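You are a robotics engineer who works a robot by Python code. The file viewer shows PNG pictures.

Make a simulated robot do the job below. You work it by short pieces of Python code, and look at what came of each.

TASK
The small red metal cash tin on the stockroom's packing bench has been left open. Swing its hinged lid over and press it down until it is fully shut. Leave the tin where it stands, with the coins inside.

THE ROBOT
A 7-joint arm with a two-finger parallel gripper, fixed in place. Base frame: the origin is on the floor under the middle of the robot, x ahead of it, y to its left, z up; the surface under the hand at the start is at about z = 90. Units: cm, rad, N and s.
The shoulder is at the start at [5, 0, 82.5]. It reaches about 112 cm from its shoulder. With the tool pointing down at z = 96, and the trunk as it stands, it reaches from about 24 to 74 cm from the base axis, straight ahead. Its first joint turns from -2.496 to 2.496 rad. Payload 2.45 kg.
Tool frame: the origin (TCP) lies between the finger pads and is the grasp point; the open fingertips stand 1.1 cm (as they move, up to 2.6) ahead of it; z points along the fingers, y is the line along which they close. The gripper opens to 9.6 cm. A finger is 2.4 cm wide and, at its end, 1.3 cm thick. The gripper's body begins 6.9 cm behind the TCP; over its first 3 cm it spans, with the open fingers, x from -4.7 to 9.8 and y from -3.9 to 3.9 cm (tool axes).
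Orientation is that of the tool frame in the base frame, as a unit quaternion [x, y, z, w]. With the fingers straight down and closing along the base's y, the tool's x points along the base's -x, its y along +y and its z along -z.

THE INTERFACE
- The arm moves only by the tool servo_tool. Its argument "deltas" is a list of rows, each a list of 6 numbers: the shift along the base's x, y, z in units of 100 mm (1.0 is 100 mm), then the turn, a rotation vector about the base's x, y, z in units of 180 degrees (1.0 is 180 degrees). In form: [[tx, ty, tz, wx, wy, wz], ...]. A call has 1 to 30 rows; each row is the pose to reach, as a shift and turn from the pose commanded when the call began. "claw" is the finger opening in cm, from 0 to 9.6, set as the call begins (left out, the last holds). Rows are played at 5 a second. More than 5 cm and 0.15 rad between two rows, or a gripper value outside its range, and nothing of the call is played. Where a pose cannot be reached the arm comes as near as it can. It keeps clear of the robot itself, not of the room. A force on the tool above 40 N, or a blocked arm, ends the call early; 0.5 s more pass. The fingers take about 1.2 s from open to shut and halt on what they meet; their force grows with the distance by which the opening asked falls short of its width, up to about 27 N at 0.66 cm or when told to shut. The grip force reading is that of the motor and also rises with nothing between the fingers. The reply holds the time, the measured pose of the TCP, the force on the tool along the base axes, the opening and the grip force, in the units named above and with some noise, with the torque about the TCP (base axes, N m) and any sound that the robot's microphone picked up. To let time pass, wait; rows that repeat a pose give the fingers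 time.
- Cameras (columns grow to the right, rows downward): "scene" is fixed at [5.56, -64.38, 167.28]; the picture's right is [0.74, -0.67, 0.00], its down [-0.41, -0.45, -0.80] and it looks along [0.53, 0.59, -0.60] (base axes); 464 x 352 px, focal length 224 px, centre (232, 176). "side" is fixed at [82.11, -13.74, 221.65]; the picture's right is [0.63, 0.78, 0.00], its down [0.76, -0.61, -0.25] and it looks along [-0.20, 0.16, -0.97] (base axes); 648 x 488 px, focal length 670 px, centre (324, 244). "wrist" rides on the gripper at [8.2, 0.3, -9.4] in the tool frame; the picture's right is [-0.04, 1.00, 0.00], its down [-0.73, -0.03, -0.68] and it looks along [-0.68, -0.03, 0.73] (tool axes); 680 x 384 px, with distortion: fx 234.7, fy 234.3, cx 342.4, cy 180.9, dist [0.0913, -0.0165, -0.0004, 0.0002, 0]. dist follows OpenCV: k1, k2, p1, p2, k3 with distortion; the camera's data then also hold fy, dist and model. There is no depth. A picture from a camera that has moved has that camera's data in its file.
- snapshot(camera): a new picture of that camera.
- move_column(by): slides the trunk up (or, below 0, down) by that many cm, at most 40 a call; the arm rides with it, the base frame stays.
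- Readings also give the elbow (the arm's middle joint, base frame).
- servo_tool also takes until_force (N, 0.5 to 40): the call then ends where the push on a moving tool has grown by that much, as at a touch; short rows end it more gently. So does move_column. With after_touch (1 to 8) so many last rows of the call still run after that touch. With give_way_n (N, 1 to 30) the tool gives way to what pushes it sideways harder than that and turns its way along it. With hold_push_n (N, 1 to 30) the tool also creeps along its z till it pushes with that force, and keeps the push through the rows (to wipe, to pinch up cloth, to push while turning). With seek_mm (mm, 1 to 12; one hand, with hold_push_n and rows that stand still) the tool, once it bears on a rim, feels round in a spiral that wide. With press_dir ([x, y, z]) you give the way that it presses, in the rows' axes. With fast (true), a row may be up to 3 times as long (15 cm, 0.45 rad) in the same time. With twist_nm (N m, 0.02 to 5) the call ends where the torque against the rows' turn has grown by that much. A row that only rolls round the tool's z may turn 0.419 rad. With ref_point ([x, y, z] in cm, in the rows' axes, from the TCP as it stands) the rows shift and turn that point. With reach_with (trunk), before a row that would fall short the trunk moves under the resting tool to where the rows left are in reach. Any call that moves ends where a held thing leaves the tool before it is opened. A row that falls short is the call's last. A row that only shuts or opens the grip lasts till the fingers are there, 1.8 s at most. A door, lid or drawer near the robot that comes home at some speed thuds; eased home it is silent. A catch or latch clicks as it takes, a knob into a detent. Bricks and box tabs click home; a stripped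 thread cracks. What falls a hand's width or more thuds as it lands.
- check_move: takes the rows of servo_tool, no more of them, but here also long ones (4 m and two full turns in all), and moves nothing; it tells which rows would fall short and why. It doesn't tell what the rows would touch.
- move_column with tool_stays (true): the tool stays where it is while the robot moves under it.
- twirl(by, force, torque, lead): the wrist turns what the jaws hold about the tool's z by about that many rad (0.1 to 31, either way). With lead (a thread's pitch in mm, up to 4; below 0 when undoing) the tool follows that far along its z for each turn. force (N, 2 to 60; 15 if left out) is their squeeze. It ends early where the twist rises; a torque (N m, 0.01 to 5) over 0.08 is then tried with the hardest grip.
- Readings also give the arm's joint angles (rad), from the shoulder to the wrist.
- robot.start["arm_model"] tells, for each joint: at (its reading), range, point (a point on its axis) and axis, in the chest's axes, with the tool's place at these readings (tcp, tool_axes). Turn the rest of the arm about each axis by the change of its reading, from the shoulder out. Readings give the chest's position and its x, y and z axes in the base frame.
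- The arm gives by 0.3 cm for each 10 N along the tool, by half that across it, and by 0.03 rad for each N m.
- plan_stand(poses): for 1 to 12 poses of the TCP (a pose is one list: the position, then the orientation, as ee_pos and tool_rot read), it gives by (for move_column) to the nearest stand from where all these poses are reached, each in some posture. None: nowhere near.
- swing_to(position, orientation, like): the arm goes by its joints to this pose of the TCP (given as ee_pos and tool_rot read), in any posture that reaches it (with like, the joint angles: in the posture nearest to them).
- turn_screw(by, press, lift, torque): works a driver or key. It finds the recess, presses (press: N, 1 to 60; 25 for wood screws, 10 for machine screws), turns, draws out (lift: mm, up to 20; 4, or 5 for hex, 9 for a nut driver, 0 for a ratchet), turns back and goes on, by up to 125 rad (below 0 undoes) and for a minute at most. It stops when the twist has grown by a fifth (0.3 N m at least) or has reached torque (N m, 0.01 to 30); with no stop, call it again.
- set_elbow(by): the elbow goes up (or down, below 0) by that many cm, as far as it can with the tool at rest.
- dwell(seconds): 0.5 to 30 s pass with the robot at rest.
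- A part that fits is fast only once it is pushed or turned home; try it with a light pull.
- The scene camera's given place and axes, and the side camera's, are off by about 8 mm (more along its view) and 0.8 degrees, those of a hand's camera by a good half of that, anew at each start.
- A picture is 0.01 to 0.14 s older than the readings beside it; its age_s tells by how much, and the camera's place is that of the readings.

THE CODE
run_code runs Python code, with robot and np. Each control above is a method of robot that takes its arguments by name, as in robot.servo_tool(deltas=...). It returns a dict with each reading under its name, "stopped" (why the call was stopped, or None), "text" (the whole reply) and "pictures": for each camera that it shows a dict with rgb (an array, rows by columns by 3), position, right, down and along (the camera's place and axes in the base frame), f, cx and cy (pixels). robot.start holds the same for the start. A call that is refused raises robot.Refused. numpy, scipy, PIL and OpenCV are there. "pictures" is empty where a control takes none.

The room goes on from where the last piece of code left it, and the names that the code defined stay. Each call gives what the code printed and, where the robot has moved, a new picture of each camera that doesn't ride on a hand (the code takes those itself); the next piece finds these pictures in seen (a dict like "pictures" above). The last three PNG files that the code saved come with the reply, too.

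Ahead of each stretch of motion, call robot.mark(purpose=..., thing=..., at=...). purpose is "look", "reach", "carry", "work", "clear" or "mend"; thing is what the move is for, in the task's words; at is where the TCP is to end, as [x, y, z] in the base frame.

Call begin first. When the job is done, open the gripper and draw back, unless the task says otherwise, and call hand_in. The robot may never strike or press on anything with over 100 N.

Request:
begin()

```text
The code runs in /workdir/runs/start0.
time: 0.0
ee_pos: [41.16, 24.29, 117.97]
tool_rot: [-0.001, 1.0, 0.001, 0.0]
force: [-0.1, -0.1, -0.1]
torque: [0.04, 0.0, -0.01]
opening: 9.6
grip_force: 0.1
joint angles: [-0.59, 0.089, 0.0, 0.216, 0.0, 0.67, 0.59]
elbow: [22.39, 11.65, 140.71]
trunk travel left (down, up): [-48.5, 15.5]
chest position: [0.06, 0.03, 90.97]
chest axes: [[1.0, 0.0002, 0.0], [-0.0002, 1.0, -0.0002], [0.0, 0.0002, 1.0]]
at 0 s; pictures: scene, side
```

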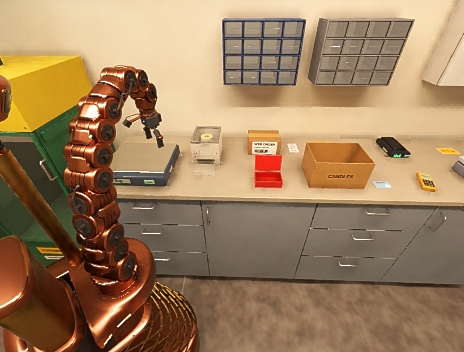

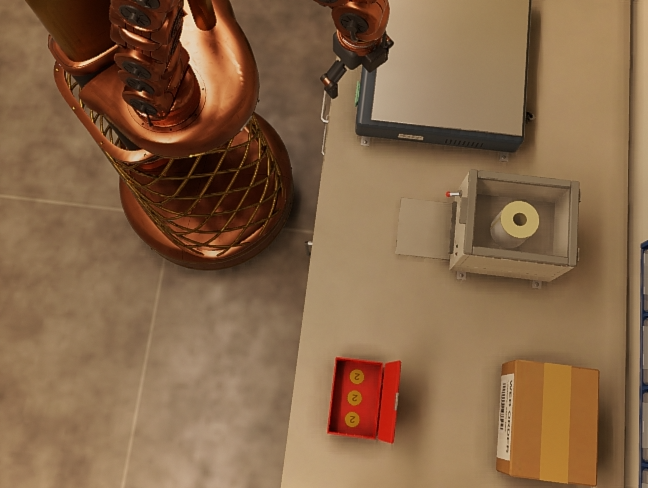

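```python
from PIL import Image
import cv2
st=robot.start
print(st.keys())
print(st['arm_model'])
for k,p in st['pictures'].items():
    print(k,{a:b for a,b in p.items() if a!='rgb'})
def crop(p,box,s,name):
    im=Image.fromarray(p['rgb']).crop(box)
    im=im.resize((im.width*s,im.height*s),Image.BICUBIC); im.save(name)
crop(st['pictures']['side'],(310,340,430,460),8,'a.png')
crop(st['pictures']['scene'],(235,135,305,205),14,'b.png')
w=robot.snapshot(camera='wrist')
print(w['text'])
p=w['pictures']['wrist'];print({a:b for a,b in p.items() if a!='rgb'})
crop(p,(0,0,680,384),2,'c.png')
```

```text
dict_keys(['stopped', 'text', 'time', 'ee_pos', 'tool_rot', 'force', 'torque', 'opening', 'grip_force', 'joint angles', 'elbow', 'trunk travel left (down, up)', 'chest position', 'chest axes', 'pictures', 'arm_model'])
{'at': [-0.5901, 0.08884, 0.00017, 0.2166, -0.00052, 0.66968, 0.58922], 'range': [[-2.46091, 2.46091], [-0.41888, 0.64577], [-0.62832, 0.62832], [-0.29671, 0.64577], [-2.86234, 2.86234], [-0.68068, 0.68068], [-3.00197, 3.00197]], 'point': [[5.0, -0.01, -8.49], [6.54, 1.01, 13.81], [9.58, 3.05, 27.26], [22.13, 11.43, 49.74], [27.37, 14.94, 52.69], [41.26, 24.23, 48.25], [41.26, 24.23, 42.25]], 'axis': [[0.0, 0.0002, -1.0], [-1.6693, 2.4927, 0.0004], [1.6032, 1.0737, -0.5261], [-2.2253, 3.3239, 0.0025], [0.7526, 0.5035, 0.4243], [-1.6684, 2.4933, 0.0004], [-0.0002, 0.0001, -1.0]], 'slides': [False, False, False, False, False, False, False], 'tcp': [41.25, 24.23, 27.09], 'tool_axes': [[-1.0, -0.0004, 0.0002], [-0.0004, 1.0, 0.0001], [-0.0002, 0.0001, -1.0]]}
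scene {'position': array([  5.56, -64.38, 167.28]), 'right': array([ 0.7416, -0.6708,  0.    ]), 'down': array([-0.4054, -0.4481, -0.7968]), 'along': array([ 0.5345,  0.5909, -0.6043]), 'f': 224.4, 'cx': 232.0, 'cy': 176.0, 'age_s': 0.086}
wrist {'position': array([ 33.03,  24.6 , 127.47]), 'right': array([ 3.850e-02,  9.992e-01, -6.000e-04]), 'down': array([ 0.7334, -0.0279,  0.6793]), 'along': array([ 0.6787, -0.0266, -0.7339]), 'f': 234.7, 'cx': 342.4, 'cy': 180.9, 'fy': 234.3, 'dist': array([ 0.0913, -0.0165, -0.0004,  0.0002,  0.    ]), 'model': 'radial', 'age_s': 0.086}
side {'position': array([ 82.11, -13.74, 221.65]), 'right': array([0.6254, 0.7803, 0.    ]), 'down': array([ 0.7554, -0.6054, -0.2505]), 'along': array([-0.1955,  0.1567, -0.9681]), 'f': 670.4, 'cx': 324.0, 'cy': 244.0, 'age_s': 0.067}
taken
{'position': array([ 33.03,  24.6 , 127.47]), 'right': array([ 3.850e-02,  9.992e-01, -6.000e-04]), 'down': array([ 0.7334, -0.0279,  0.6793]), 'along': array([ 0.6787, -0.0266, -0.7339]), 'f': 234.7, 'cx': 342.4, 'cy': 180.9, 'fy': 234.3, 'dist': array([ 0.0913, -0.0165, -0.0004,  0.0002,  0.    ]), 'model': 'radial', 'age_s': 0.086}
at 0 s; pictures: a.png, b.png, c.png
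```

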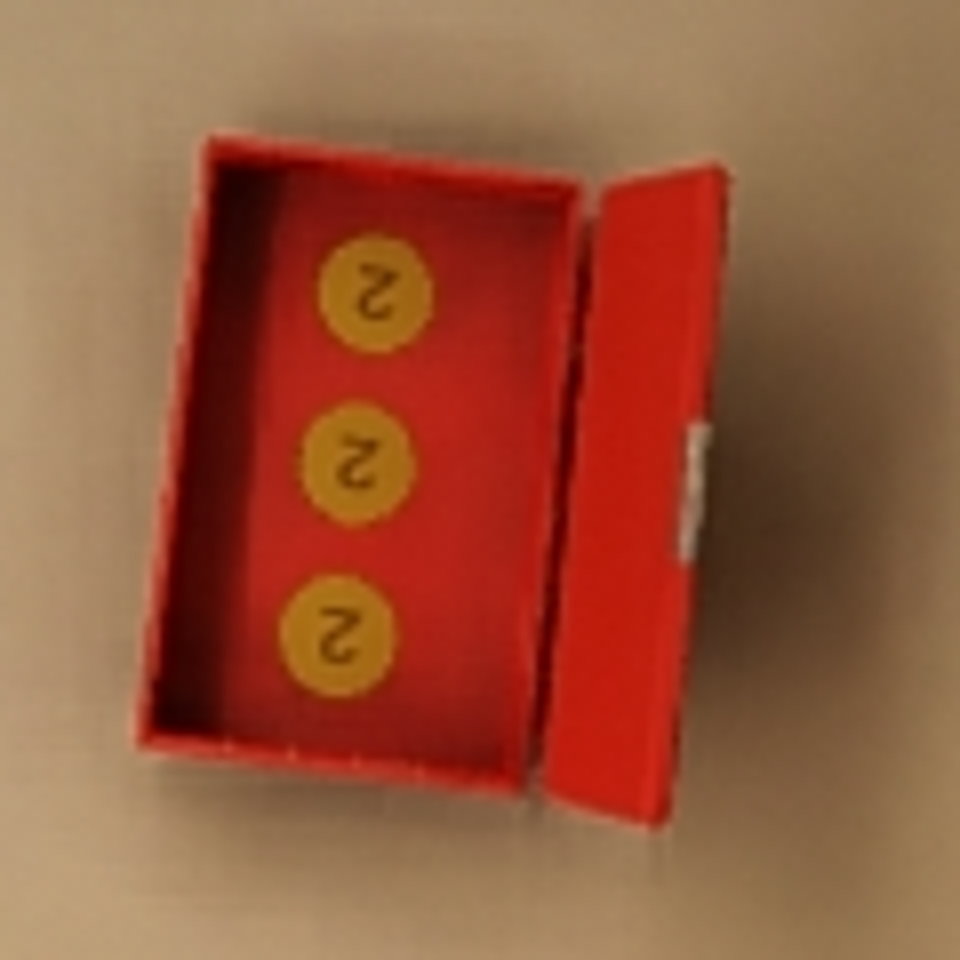

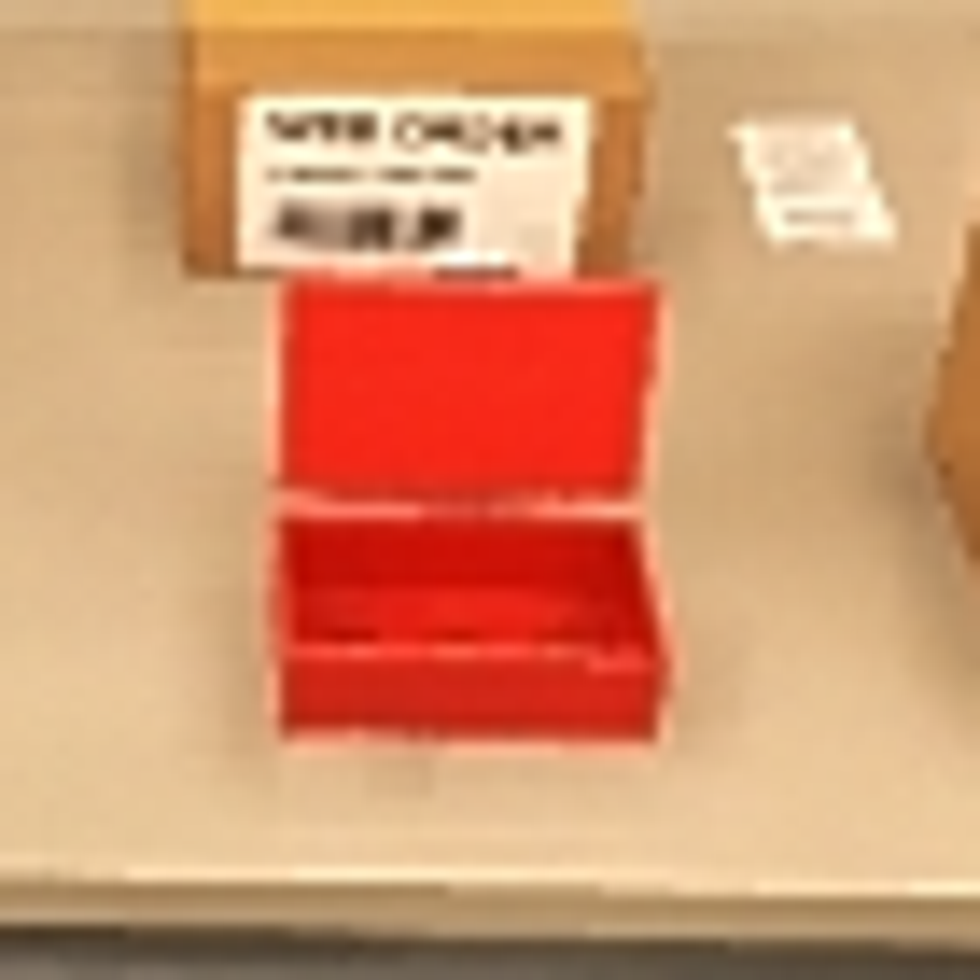

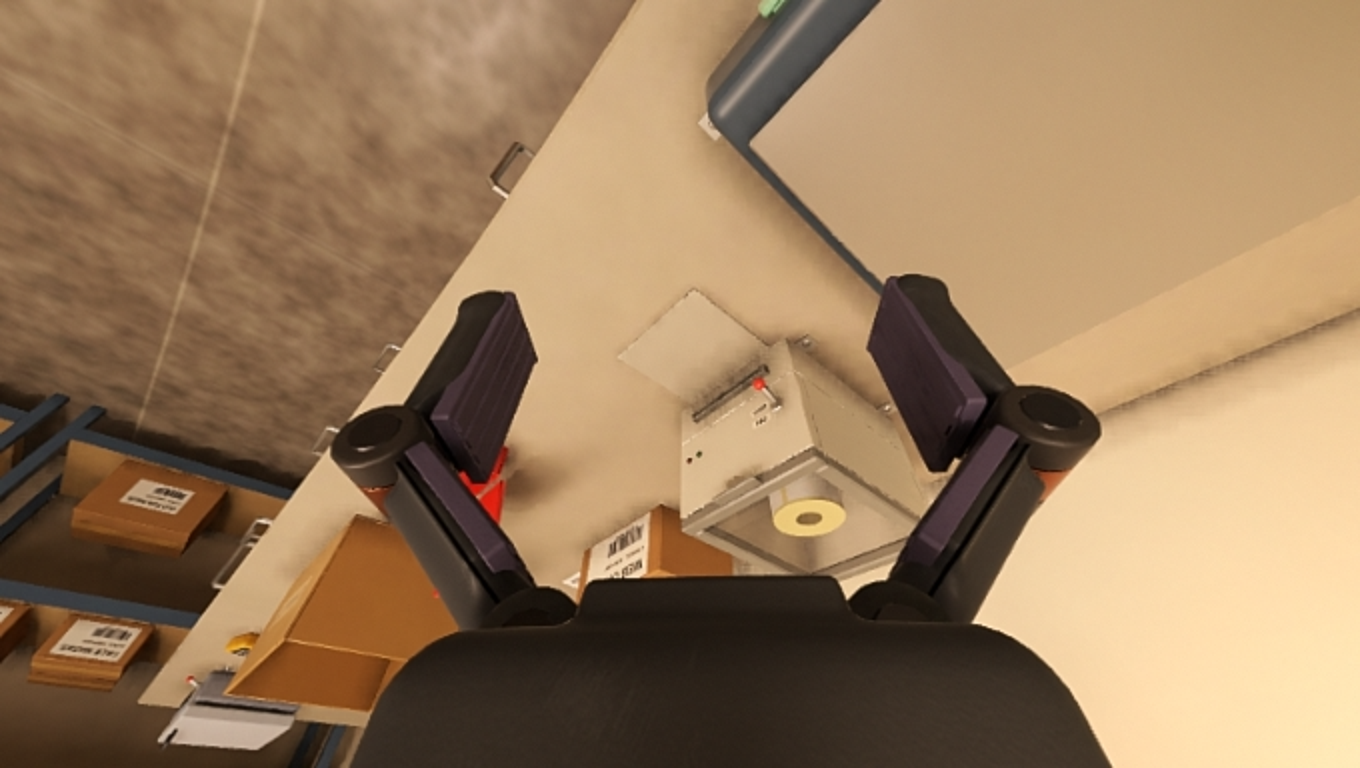

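```python
P=st['pictures']
def ray(p,u,v):
    if 'dist' in p:
        K=np.array([[p['f'],0,p['cx']],[0,p['fy'],p['cy']],[0,0,1]])
        x,y=cv2.undistortPoints(np.array([[[u,v]]],float),K,np.array(p['dist']))[0,0]
    else:
        x=(u-p['cx'])/p['f'];y=(v-p['cy'])/p['f']
    d=p['along']+x*p['right']+y*p['down']
    return np.array(p['position']),d/np.linalg.norm(d)
def tri(*rs):
    A=np.zeros((3,3));b=np.zeros(3)
    for o,d in rs:
        M=np.eye(3)-np.outer(d,d);A+=M;b+=M@o
    X=np.linalg.solve(A,b)
    return X,[round(float(np.linalg.norm(np.cross(X-o,d))),2) for o,d in rs]
def onz(r,z):
    o,d=r;return o+d*(z-o[2])/d[2]
def proj(p,X):
    q=np.array(X)-p['position'];c=np.array([q@p['right'],q@p['down'],q@p['along']])
    if 'dist' in p:
        K=np.array([[p['f'],0,p['cx']],[0,p['fy'],p['cy']],[0,0,1]])
        return cv2.projectPoints(c[None],np.zeros(3),np.zeros(3),K,np.array(p['dist']))[0][0,0]
    return np.array([p['cx']+p['f']*c[0]/c[2],p['cy']+p['f']*c[1]/c[2]])
np.set_printoptions(precision=2,suppress=True)
pts={'FL':((208,135),(280,650)),'FR':((138,745),(668,660)),'BL':((583,185),(280,516)),'BR':((523,798),(640,520)),'TL':((724,165),(283,280)),'TR':((668,828),(662,285)),'tab':((697,492),(476,272))}
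for k,(a,b) in pts.items():
    r1=ray(P['side'],310+a[0]/8,340+a[1]/8);r2=ray(P['scene'],235+b[0]/14,135+b[1]/14)
    print(k,*tri(r1,r2))
for b in [(282,738),(657,742)]:
    print(onz(ray(P['scene'],235+b[0]/14,135+b[1]/14),90))
# neighbours
for n,a,b in [('web top FL',(516,360),(248.5,140)),('disp top FR',(465,254),(219,143)),('disp top BR',(576,265),(221,127))]:
    print(n,*tri(ray(P['side'],*a),ray(P['scene'],*b)))
for b in [(308,187),(364,188),(302,168)]:
    print(onz(ray(P['scene'],*b),90))
crop(P['scene'],(0,0,464,352),3,'a.png')
crop(P['side'],(0,0,648,488),2,'b.png')
crop(P['scene'],(90,50,200,160),8,'c.png')
```

```text
FL [75.   -5.19 95.16] [0.07, 0.07]
FR [ 84.74 -15.18  95.42] [0.23, 0.23]
BL [81.39  0.88 94.87] [0.13, 0.13]
BR [91.05 -9.06 95.32] [0.16, 0.16]
TL [ 82.9    2.63 104.2 ] [0.09, 0.09]
TR [ 92.73  -7.36 104.52] [0.09, 0.09]
tab [ 87.84  -2.44 104.86] [0.04, 0.04]
[76.13 -4.76 90.  ]
[ 86.53 -14.48  90.  ]
web top FL [ 95.35  19.21 102.01] [0.46, 0.46]
disp top FR [ 75.65  23.74 105.4 ] [0.23, 0.23]
disp top BR [ 89.26  37.77 106.01] [0.53, 0.53]
[ 97.55 -23.33  90.  ]
[118.93 -43.79  90.  ]
[110.27 -11.02  90.  ]
at 0 s; pictures: a.png, b.png, c.png
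```

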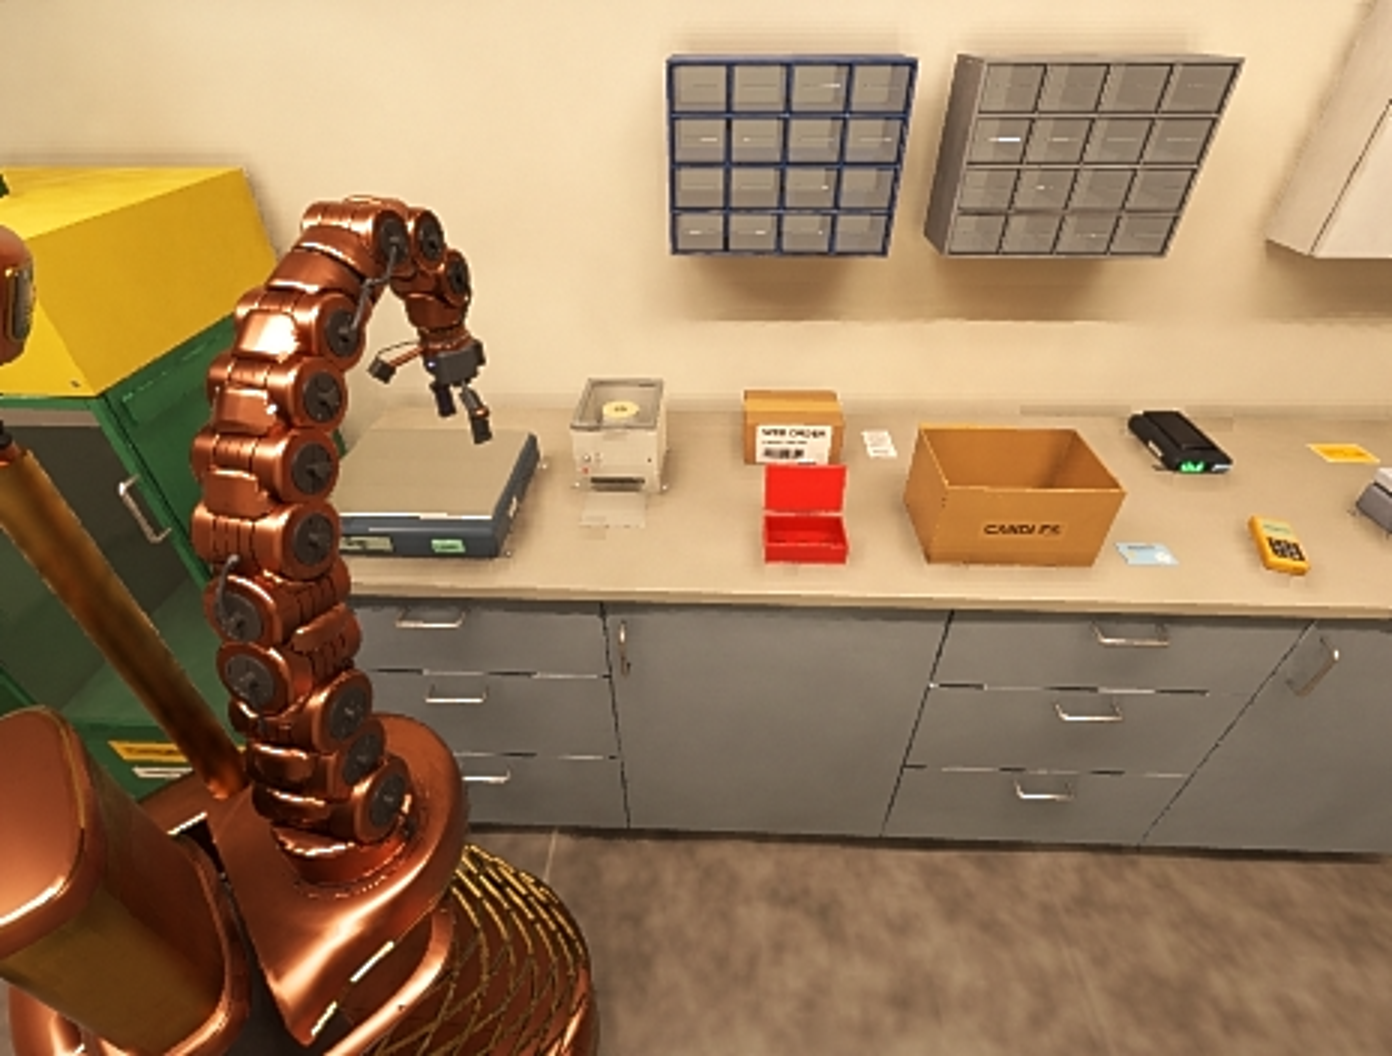

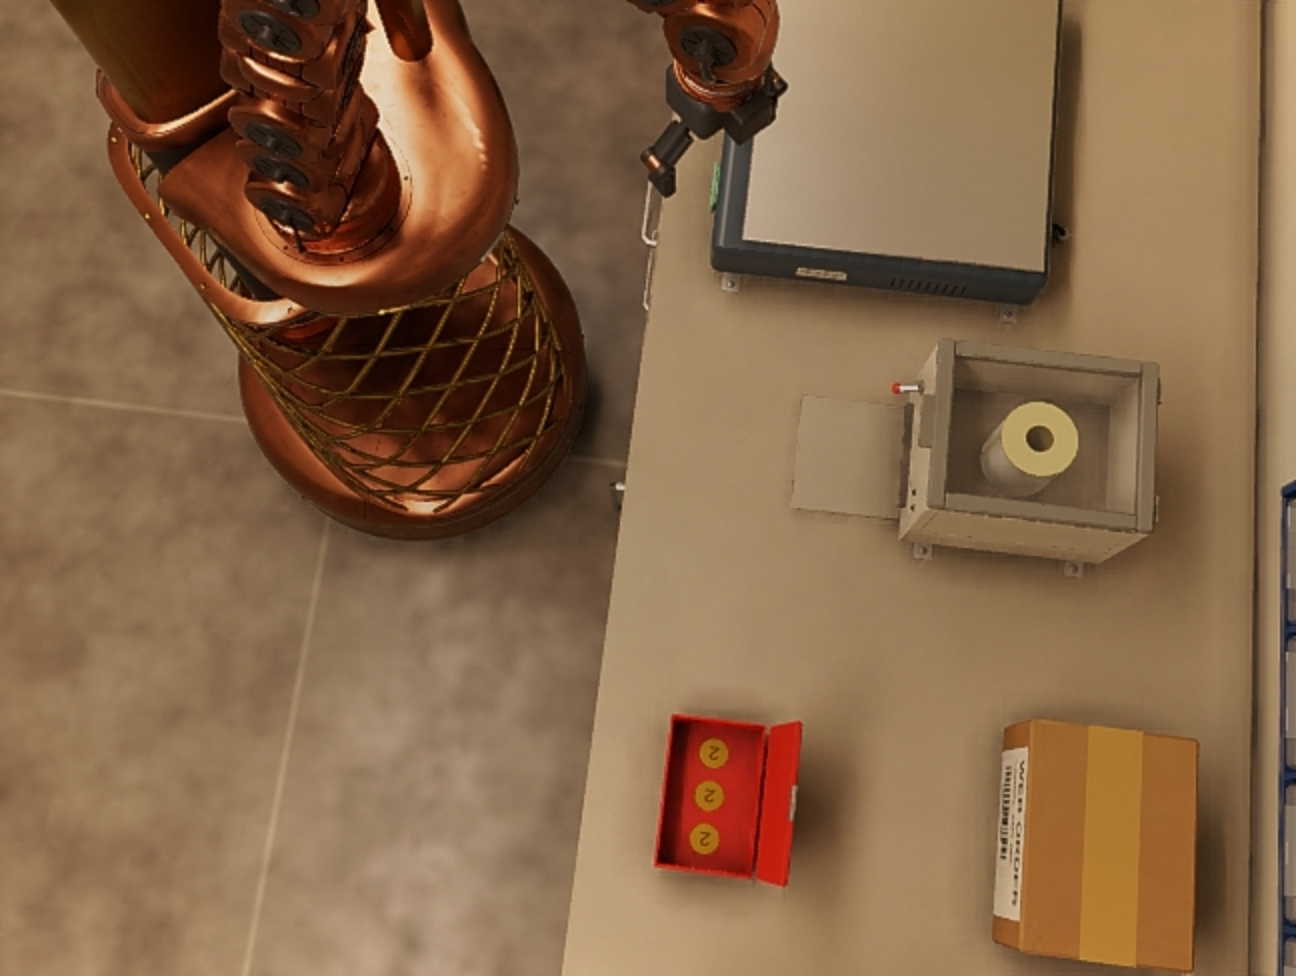

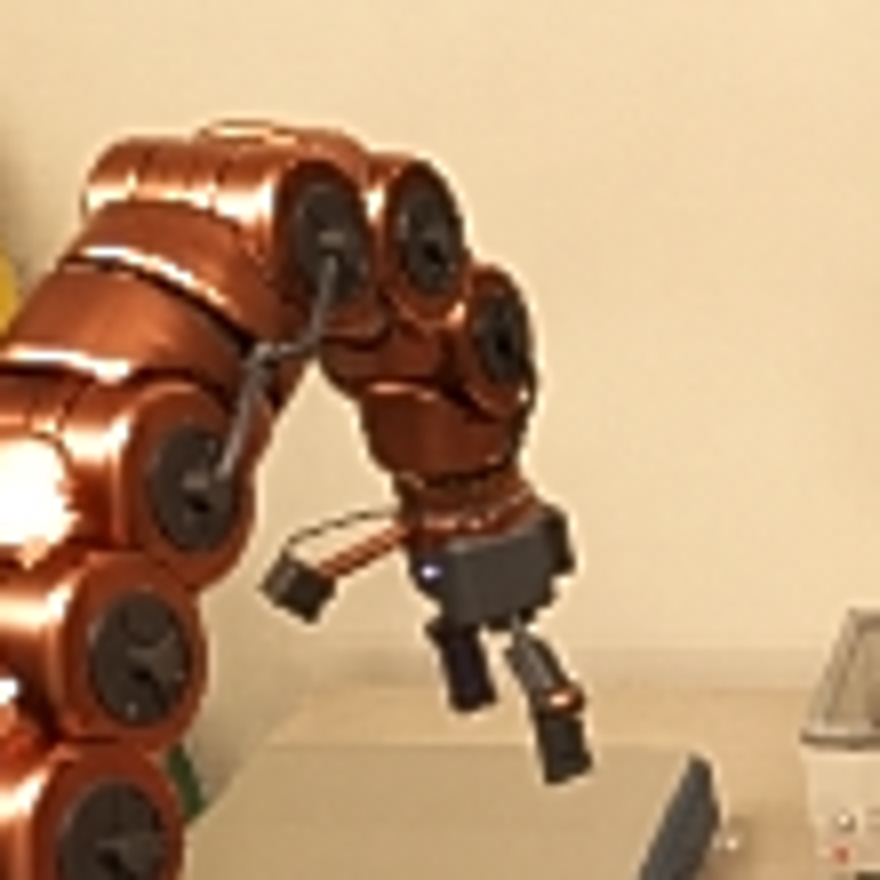

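```python
from scipy.spatial.transform import Rotation as Ro, Slerp
h=np.array([0.697,-0.717,0]);h/=np.linalg.norm(h);b=np.array([-h[1],h[0],0]);Z=np.array([0,0,1.])
H=np.array([86.4,-3.9,95.3])
R0=Ro.from_quat([0,1,0,0])
def ori(tilt,az,roll=0):
    # tool z leans by tilt toward azimuth az
    return Ro.from_euler('z',az,degrees=True)*Ro.from_euler('y',-tilt,degrees=True)*R0*Ro.from_euler('z',roll,degrees=True)
for az in (0,-25,-46):
  for tilt in (0,10,20,25,30,35,40,45,50):
    R=ori(tilt,az);z=R.apply([0,0,1])
    tips=[H+5.5*b+14*Z,H+5*b+6.5*Z,H+8*Z,H-5*b+5*Z,H-7.5*b]
    poses=[list(map(float,np.r_[t-2.5*z,R.as_quat()])) for t in tips]
    r=robot.plan_stand(poses=poses)
    print(az,tilt,z,r['text'])
```

```text
0 0 [ 0.  0. -1.] by: None
0 10 [ 0.17  0.   -0.98] by: None
0 20 [ 0.34  0.   -0.94] by: None
0 25 [ 0.42  0.   -0.91] by: None
0 30 [ 0.5   0.   -0.87] by: None
0 35 [ 0.57  0.   -0.82] by: 10.0
0 40 [ 0.64  0.   -0.77] by: 10.0
0 45 [ 0.71  0.   -0.71] by: 10.0
0 50 [ 0.77  0.   -0.64] by: 10.0
-25 0 [ 0.  0. -1.] by: None
-25 10 [ 0.16 -0.07 -0.98] by: None
-25 20 [ 0.31 -0.14 -0.94] by: None
-25 25 [ 0.38 -0.18 -0.91] by: None
-25 30 [ 0.45 -0.21 -0.87] by: None
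-25 35 [ 0.52 -0.24 -0.82] by: None
-25 40 [ 0.58 -0.27 -0.77] by: 10.0
-25 45 [ 0.64 -0.3  -0.71] by: 10.0
-25 50 [ 0.69 -0.32 -0.64] by: 10.0
-46 0 [ 0.  0. -1.] by: None
-46 10 [ 0.12 -0.12 -0.98] by: None
-46 20 [ 0.24 -0.25 -0.94] by: None
-46 25 [ 0.29 -0.3  -0.91] by: None
-46 30 [ 0.35 -0.36 -0.87] by: None
-46 35 [ 0.4  -0.41 -0.82] by: None
-46 40 [ 0.45 -0.46 -0.77] by: None
-46 45 [ 0.49 -0.51 -0.71] by: None
-46 50 [ 0.53 -0.55 -0.64] by: None
at 0 s; pictures: scene, side
```

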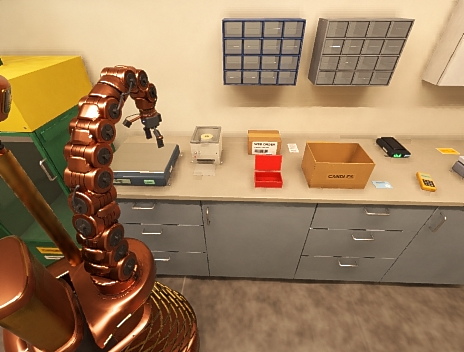

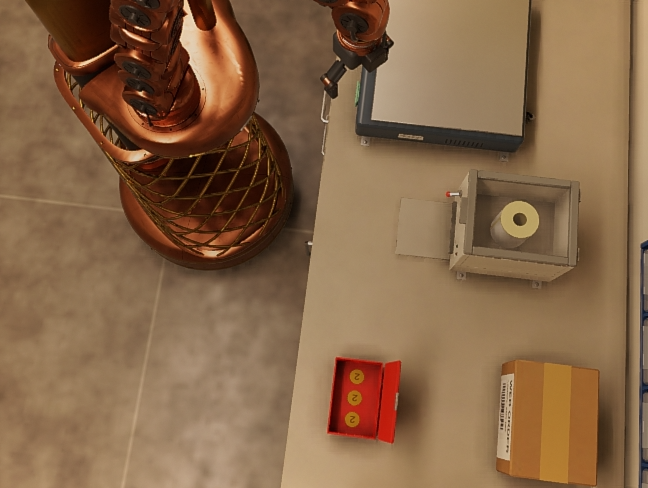

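```python
for s in (-4,-5.5):
 for az in (-25,-35,-46):
  out=[]
  for tilt in (30,35,40,45,50,55,60,70):
    R=ori(tilt,az);z=R.apply([0,0,1])
    tips=[H+5.5*b+12*Z+s*h,H+4.5*b+6.5*Z+s*h,H+8*Z+s*h,H-5*b+5*Z+s*h,H-7.5*b]
    poses=[list(map(float,np.r_[t-2.5*z,R.as_quat()])) for t in tips]
    r=robot.plan_stand(poses=poses)
    out.append((tilt,r.get('by')))
  print(s,az,out)
```

```text
-4 -25 [(30, None), (35, 10.0), (40, 10.0), (45, 10.0), (50, 10.0), (55, 10.0), (60, 10.0), (70, 0.0)]
-4 -35 [(30, None), (35, 10.0), (40, 10.0), (45, 10.0), (50, 10.0), (55, 10.0), (60, 10.0), (70, 0.0)]
-4 -46 [(30, None), (35, None), (40, None), (45, 10.0), (50, 10.0), (55, 10.0), (60, 10.0), (70, 10.0)]
-5.5 -25 [(30, 10.0), (35, 10.0), (40, 10.0), (45, 10.0), (50, 10.0), (55, 10.0), (60, 0.0), (70, 0.0)]
-5.5 -35 [(30, None), (35, 10.0), (40, 10.0), (45, 10.0), (50, 10.0), (55, 10.0), (60, 10.0), (70, 0.0)]
-5.5 -46 [(30, None), (35, None), (40, 10.0), (45, 10.0), (50, 10.0), (55, 10.0), (60, 10.0), (70, 10.0)]
at 0 s; pictures: scene, side
```

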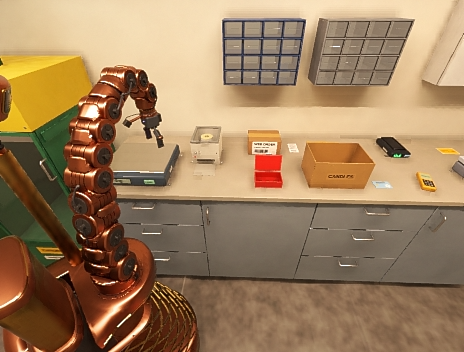

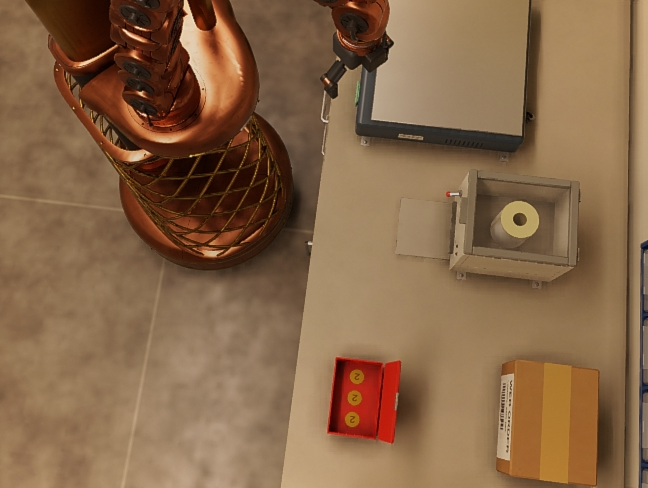

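```python
def rows_for(poses,p0,r0):
    return [list(map(float,np.r_[(p-p0)/10,(R*r0.inv()).as_rotvec()/np.pi])) for p,R in poses]
p0=np.array(st['ee_pos']);r0=Ro.from_quat(st['tool_rot'])
for dz in (8,11,14):
  for tilt,az in ((50,-46),(55,-46),(50,-40)):
    R=ori(tilt,az);z=R.apply([0,0,1]);s=-4
    for ex in (0,2,4):
        e=np.array([ex,0,-dz])
        R2=ori(30,-25);z2=R2.apply([0,0,1])
        poses=[(H+5.5*b+6.5*Z+s*h-10*z+e,R),(H+5.5*b+6.5*Z+s*h-2.5*z+e,R),(H+8*Z+s*h-2.5*z+e,R),(H-7.5*b-2.5*z2+e,R2)]
        r=robot.check_move(deltas=rows_for(poses,p0,r0))
        print(dz,tilt,az,ex,r['text'][:260].replace('\n',' | '))
```

```text
8 50 -46 0 every row is in reach
8 50 -46 2 every row is in reach
8 50 -46 4 would fall short: row 2 (row 2: the arm can't take that pose from this posture; short by 4.7 cm and 0.0 rad; another posture of the arm reaches the last pose; with reach_with the robot looks for a place from which the rows are in reach)
8 55 -46 0 every row is in reach
8 55 -46 2 every row is in reach
8 55 -46 4 every row is in reach
8 50 -40 0 every row is in reach
8 50 -40 2 every row is in reach
8 50 -40 4 every row is in reach
11 50 -46 0 every row is in reach
11 50 -46 2 every row is in reach
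11 50 -46 4 would fall short: row 2 (row 2: the arm can't take that pose from this posture; short by 1.6 cm and 0.0 rad; another posture of the arm reaches the last pose; with reach_with the robot looks for a place from which the rows are in reach)
11 55 -46 0 every row is in reach
11 55 -46 2 every row is in reach
11 55 -46 4 every row is in reach
11 50 -40 0 every row is in reach
11 50 -40 2 every row is in reach
11 50 -40 4 every row is in reach
14 50 -46 0 every row is in reach
14 50 -46 2 every row is in reach
14 50 -46 4 every row is in reach
14 55 -46 0 every row is in reach
14 55 -46 2 every row is in reach
14 55 -46 4 every row is in reach
14 50 -40 0 every row is in reach
14 50 -40 2 every row is in reach
14 50 -40 4 every row is in reach
at 0 s; pictures: scene, side
```

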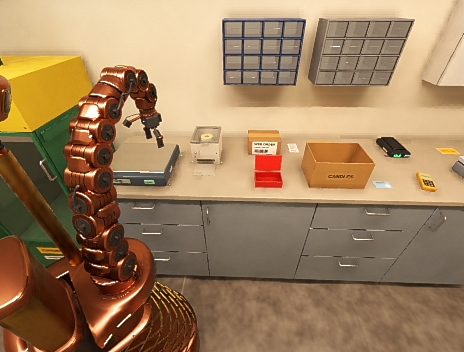

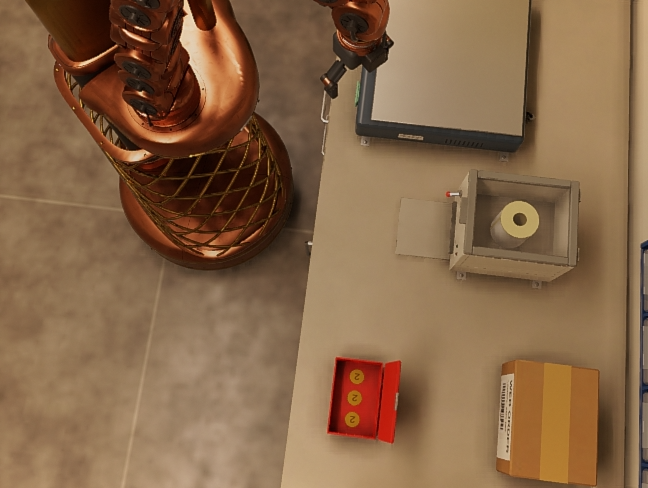

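```python
RA=ori(50,-45.8);zA=RA.apply([0,0,1])
T=H+5.2*b+6.5*Z-4*h
pre=T-8*zA+3*Z
robot.mark(purpose='reach',thing='lid of the cash tin',at=[float(x) for x in pre])
r=robot.move_column(by=13);print(r['text'])
def line(p0,r0,p1,r1,n):
    sl=Slerp([0,1],Ro.concatenate([r0,r1]));out=[]
    for i in range(1,n+1):
        t=i/n;t=t*t*(3-2*t);out.append((p0+(p1-p0)*t,sl(t)))
    return out
p0=np.array(r['ee_pos']);r0=Ro.from_quat(r['tool_rot'])
rows=rows_for(line(p0,r0,pre,RA,18),p0,r0)
c=robot.check_move(deltas=rows);print(c['text'])
if 'every row' in c['text']:
    r=robot.servo_tool(deltas=rows,claw=0);print(r['text'],pre)
    W1=robot.snapshot(camera='wrist')['pictures']['wrist']
    crop(W1,(0,0,680,384),2,'a.png')
```

```text
time: 2.2
ee_pos: [41.26, 24.34, 131.15]
tool_rot: [-0.001, 1.0, 0.001, 0.0]
force: [-0.2, -0.7, -0.1]
torque: [-0.01, -0.02, 0.0]
opening: 9.6
grip_force: 0.1
joint angles: [-0.592, 0.089, 0.0, 0.216, -0.002, 0.67, 0.59]
elbow: [22.11, 11.84, 153.85]
trunk travel left (down, up): [-61.5, 2.5]
chest position: [0.01, 0.0, 104.02]
chest axes: [[1.0, 0.0, 0.0], [0.0, 1.0, -0.0002], [0.0, 0.0002, 1.0]]
every row is in reach
time: 6.3
ee_pos: [83.03, 6.99, 109.81]
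tool_rot: [0.355, 0.834, -0.166, 0.389]
force: [0.7, 0.6, 0.8]
torque: [-0.01, 0.01, -0.03]
opening: 0.01
grip_force: 17.6
joint angles: [0.066, 0.361, -0.284, 0.105, -0.593, 0.443, 1.363]
elbow: [47.6, 13.87, 129.06]
joints allow a turn about the tool's z of: [2.269, -4.363]
trunk travel left (down, up): [-61.5, 2.5]
chest position: [0.01, 0.0, 104.03]
chest axes: [[1.0, 0.0, 0.0], [0.0, 1.0, -0.0001], [0.0, 0.0001, 1.0]] [ 83.07   6.99 109.94]
at 6 s; pictures: scene, side, a.png
```

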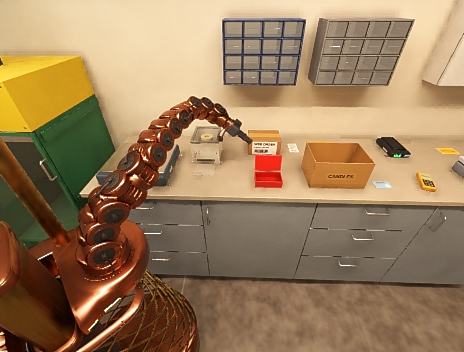

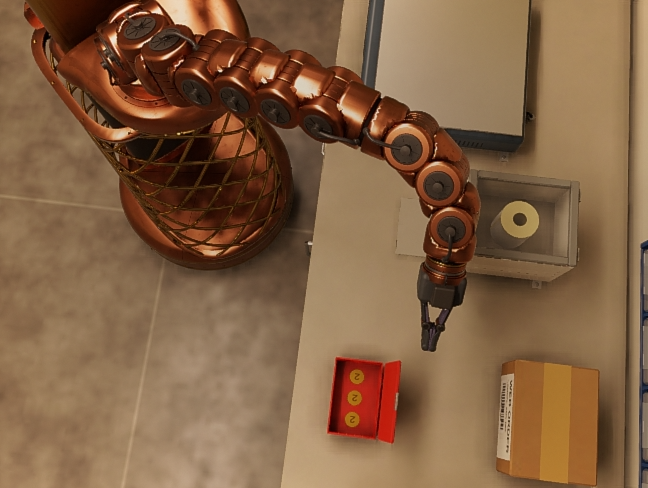

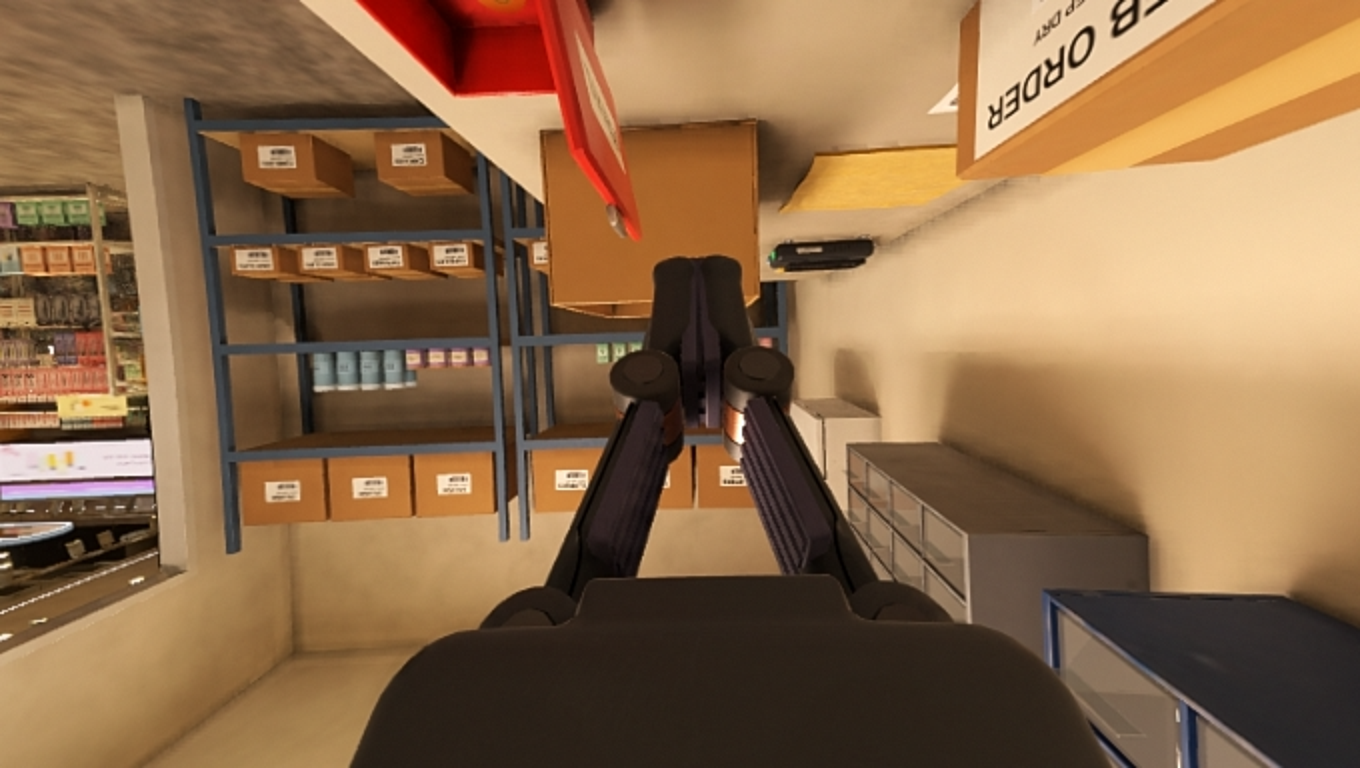

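```python
cur=r
X={k:tri(ray(P['side'],310+a[0]/8,340+a[1]/8),ray(P['scene'],235+c[0]/14,135+c[1]/14))[0] for k,(a,c) in pts.items()}
def loc(x):
    d=np.array(x)-H;return np.array([d@h,d@b,x[2]])
for k in X: print(k,loc(X[k]),proj(W1,X[k])*2)
tcp=np.array(cur['ee_pos']);Rc=Ro.from_quat(cur['tool_rot'])
for q in ([1.2,0,2.6],[-1.2,0,2.6],[1.2,1.3,2.6],[1.2,-1.3,2.6],[1.2,0,2.0]):
    x=tcp+Rc.apply(q);print(q,loc(x),proj(W1,x)*2,(proj(seen['side'],x)-[380,270])*8,(proj(seen['scene'],x)-[220,115])*12)
crop(W1,(160,0,400,160),5,'a.png')
crop(seen['side'],(380,270,480,380),8,'b.png')
crop(seen['scene'],(220,115,300,195),12,'c.png')
```

```text
FL [-7.02 -9.07 95.16] [ 185.62 -148.57]
FR [ 6.93 -9.06 95.42] [448.27 104.93]
BL [-6.92 -0.26 94.87] [ 490.48 -161.07]
BR [ 6.94 -0.26 95.32] [596.13 100.07]
TL [ -7.12   2.05 104.2 ] [585.98 168.35]
TR [  6.9    2.13 104.52] [642.16 255.9 ]
tab [ -0.04   2.05 104.86] [622.98 237.56]
[1.2, 0, 2.6] [ -8.94   5.17 107.22] [685.17 251.5 ] [335.68 641.38] [386.64 384.09]
[-1.2, 0, 2.6] [ -7.39   5.16 109.06] [688.09 318.44] [341.38 706.96] [424.01 348.76]
[1.2, 1.3, 2.6] [ -8.93   6.47 107.22] [730.85 249.72] [396.88 649.38] [386.59 369.62]
[1.2, -1.3, 2.6] [ -8.94   3.87 107.22] [639.74 253.08] [274.53 633.38] [386.69 398.81]
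[1.2, 0, 2.0] [ -9.4    5.17 107.61] [685.23 262.63] [340.3  617.85] [376.73 376.13]
at 6 s; pictures: a.png, b.png, c.png
```

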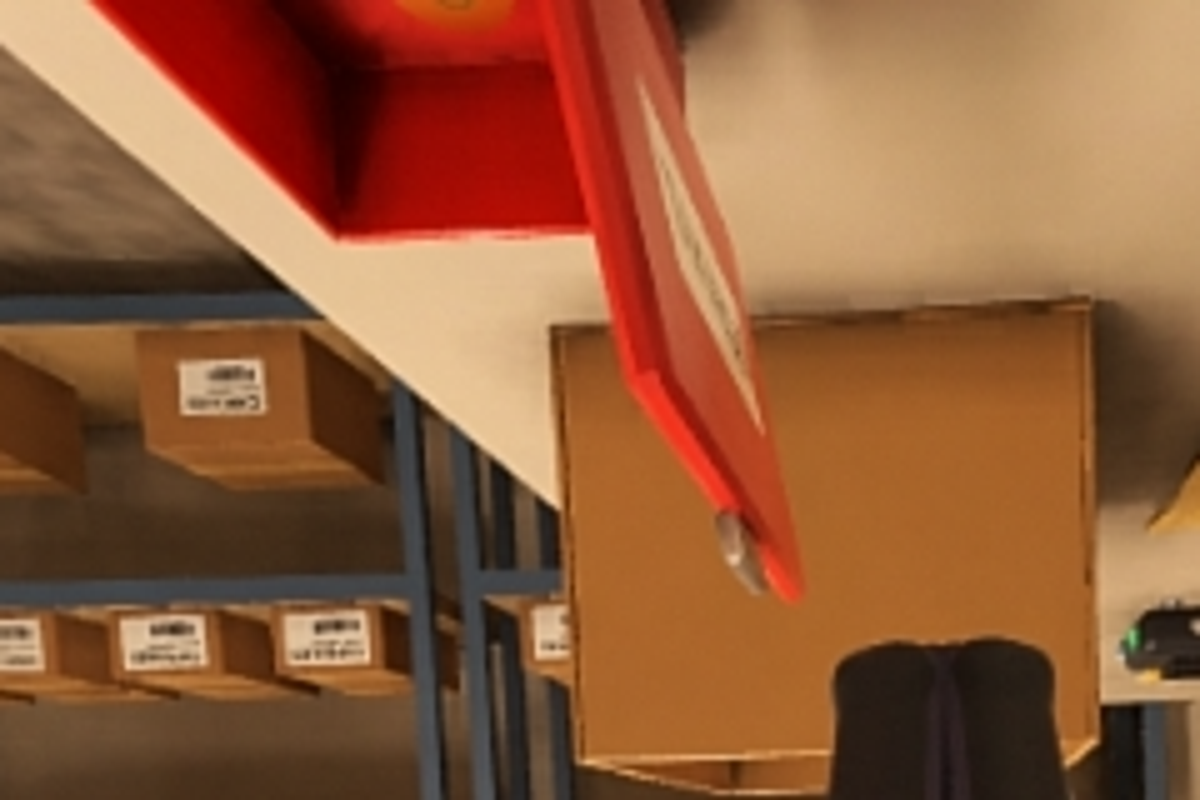

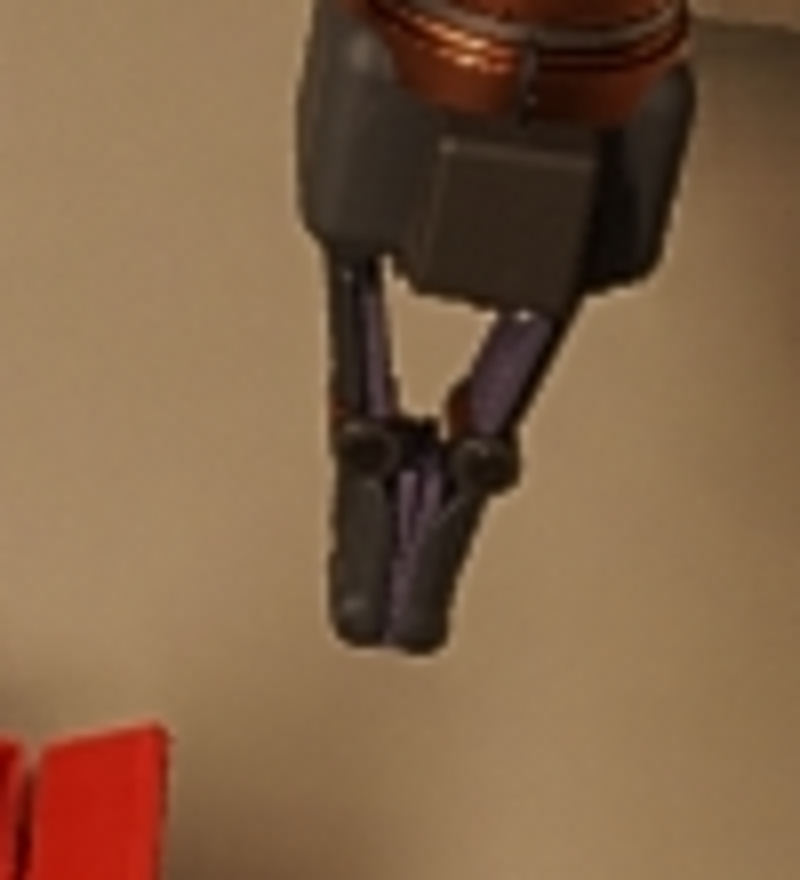

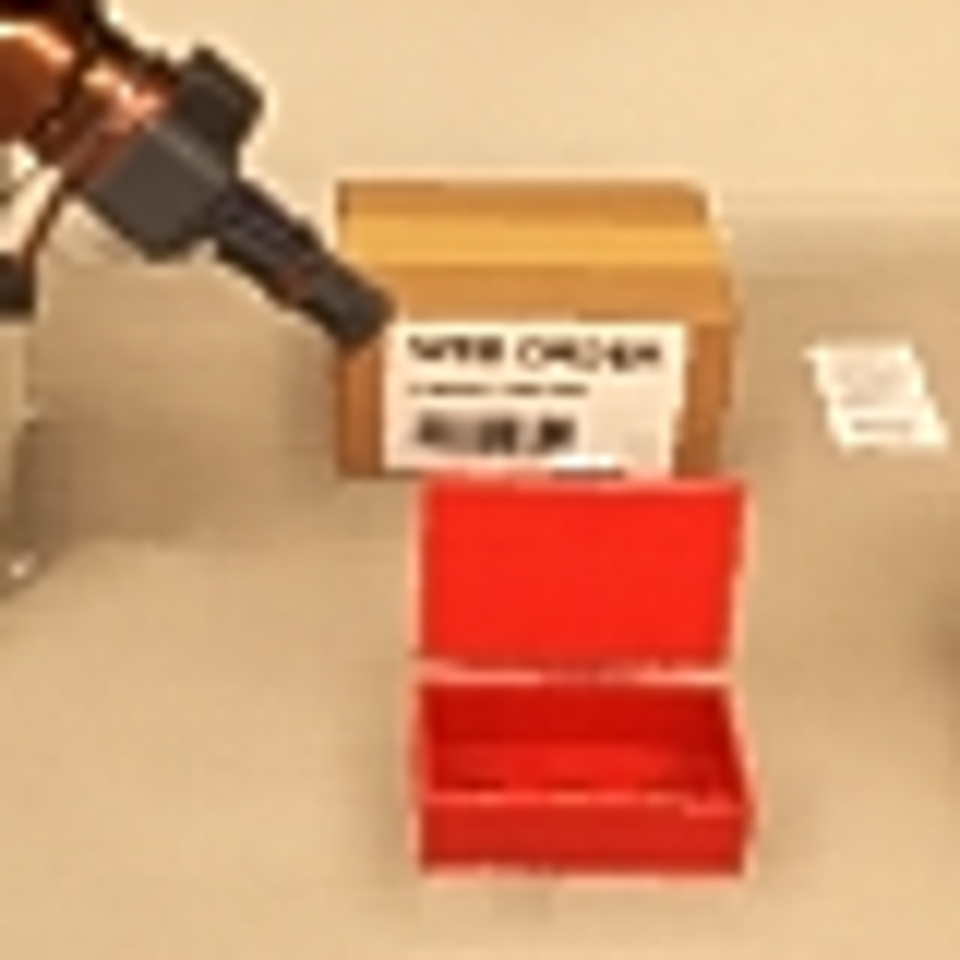

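```python
os_=np.array([5.7,-6.0]);oc=np.array([-2.0,-3.3])
wp={'FR':(335,240),'TL':(655,372),'TR':(803,598),'tab':(738,558)}
for k,(a,c) in pts.items():
    r1=ray(P['side'],310+a[0]/8-os_[0],340+a[1]/8-os_[1]);r2=ray(P['scene'],235+c[0]/14-oc[0],135+c[1]/14-oc[1])
    x,e=tri(r1,r2);s=f'{k} {loc(x)} {e}'
    if k in wp:
        r3=ray(W1,160+wp[k][0]/5,wp[k][1]/5);x,e=tri(r1,r3);s+=f'  side+wrist {loc(x)} {e}'
    print(s)
print('floor inside',loc(onz(ray(W1,160+335/5,70/5),90.3)))
```

```text
FL [-5.91 -9.99 93.77] [0.06, 0.06]
FR [ 8.09 -9.94 94.01] [0.17, 0.17]  side+wrist [ 8.06 -9.59 94.28] [0.34, 0.34]
BL [-5.78 -1.09 93.3 ] [0.17, 0.17]
BR [ 8.15 -1.06 93.74] [0.16, 0.16]
TL [ -6.05   1.3  102.66] [0.02, 0.02]  side+wrist [ -5.93   1.46 103.1 ] [0.21, 0.21]
TR [  8.05   1.42 102.97] [0.11, 0.11]  side+wrist [  7.97   1.7  103.24] [0.29, 0.29]
tab [  1.07   1.32 103.32] [0.08, 0.08]  side+wrist [  1.03   1.4  103.91] [0.13, 0.13]
floor inside [ 8.42 -9.01 90.3 ]
at 6 s; pictures: none, as the robot has not moved
```

```python
Hn=H+1.05*h-0.6*b;Hn[2]=94.2
ct=np.array([1.1,0,2.4])
def arc(th):
    f=np.clip((103-th)/103,0,1);t=np.radians(th)
    u=-np.cos(t)*b+np.sin(t)*Z;n=np.sin(t)*b+np.cos(t)*Z
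    g=np.clip((103-th)/88,0,1)
    R=ori(50-17*g,-45.8+10*g)
    c=Hn+(6.8+1.3*g)*u+0.35*n+1.25*b+(-3.5+3.0*g)*h
    return c-R.apply(ct),R
p0=np.array(cur['ee_pos']);r0=Ro.from_quat(cur['tool_rot'])
pA=arc(103)[0]+1.6*b
print(loc(pA+RA.apply(ct)))
allp=[(pA,RA)]+[arc(t) for t in (103,90,75,60,45,30,15,0,-8)]
c=robot.check_move(deltas=rows_for(allp,p0,r0));print(c['text'])
if 'every row' in c['text']:
    robot.mark(purpose='reach',thing='lid of the cash tin',at=[float(x) for x in pA])
    cur=robot.servo_tool(deltas=rows_for(line(p0,r0,pA,RA,8),p0,r0));print(cur['text'])
    W2=robot.snapshot(camera='wrist')['pictures']['wrist'];crop(W2,(0,0,680,384),2,'a.png')
    if cur['stopped'] is None and np.linalg.norm(cur['force'])<3:
        p0=np.array(cur['ee_pos']);r0=Ro.from_quat(cur['tool_rot'])
        ps=[(pA-0.7*b,RA)]+[arc(t) for t in (103,97,91,85,80)]
        robot.mark(purpose='work',thing='lid of the cash tin',at=[float(x) for x in ps[-1][0]])
        cur=robot.servo_tool(deltas=rows_for(ps,p0,r0));print(cur['text'])
        W3=robot.snapshot(camera='wrist')['pictures']['wrist'];crop(W3,(0,0,680,384),2,'b.png')
        crop(robot.snapshot(camera='side')['pictures']['side'],(310,340,430,460),8,'c.png')
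```

```text
[ -2.45   4.12 100.75]
every row is in reach
time: 8.4
ee_pos: [86.71, 1.56, 103.36]
tool_rot: [0.351, 0.835, -0.165, 0.39]
force: [0.0, 0.7, 0.1]
torque: [0.03, -0.02, 0.0]
opening: 0.01
grip_force: 17.4
joint angles: [0.117, 0.41, -0.258, 0.094, -0.684, 0.403, 1.358]
elbow: [51.22, 9.95, 123.81]
joints allow a turn about the tool's z of: [2.269, -4.363]
trunk travel left (down, up): [-61.5, 2.5]
chest position: [0.01, 0.0, 104.03]
chest axes: [[1.0, 0.0, 0.0], [0.0, 1.0, -0.0002], [0.0, 0.0002, 1.0]]
time: 10.1
ee_pos: [84.44, -2.29, 103.56]
tool_rot: [0.341, 0.858, -0.14, 0.358]
force: [-0.8, -0.3, -0.2]
torque: [-0.02, 0.01, 0.0]
opening: 0.01
grip_force: 17.8
joint angles: [0.113, 0.351, -0.211, 0.176, -0.56, 0.332, 1.286]
elbow: [49.33, 7.38, 128.56]
joints allow a turn about the tool's z of: [1.745, -4.189]
trunk travel left (down, up): [-61.5, 2.5]
chest position: [0.02, -0.01, 104.03]
chest axes: [[1.0, 0.0, -0.0001], [0.0, 1.0, -0.0001], [0.0001, 0.0001, 1.0]]
at 10 s; pictures: scene, side, a.png, b.png, c.png
```

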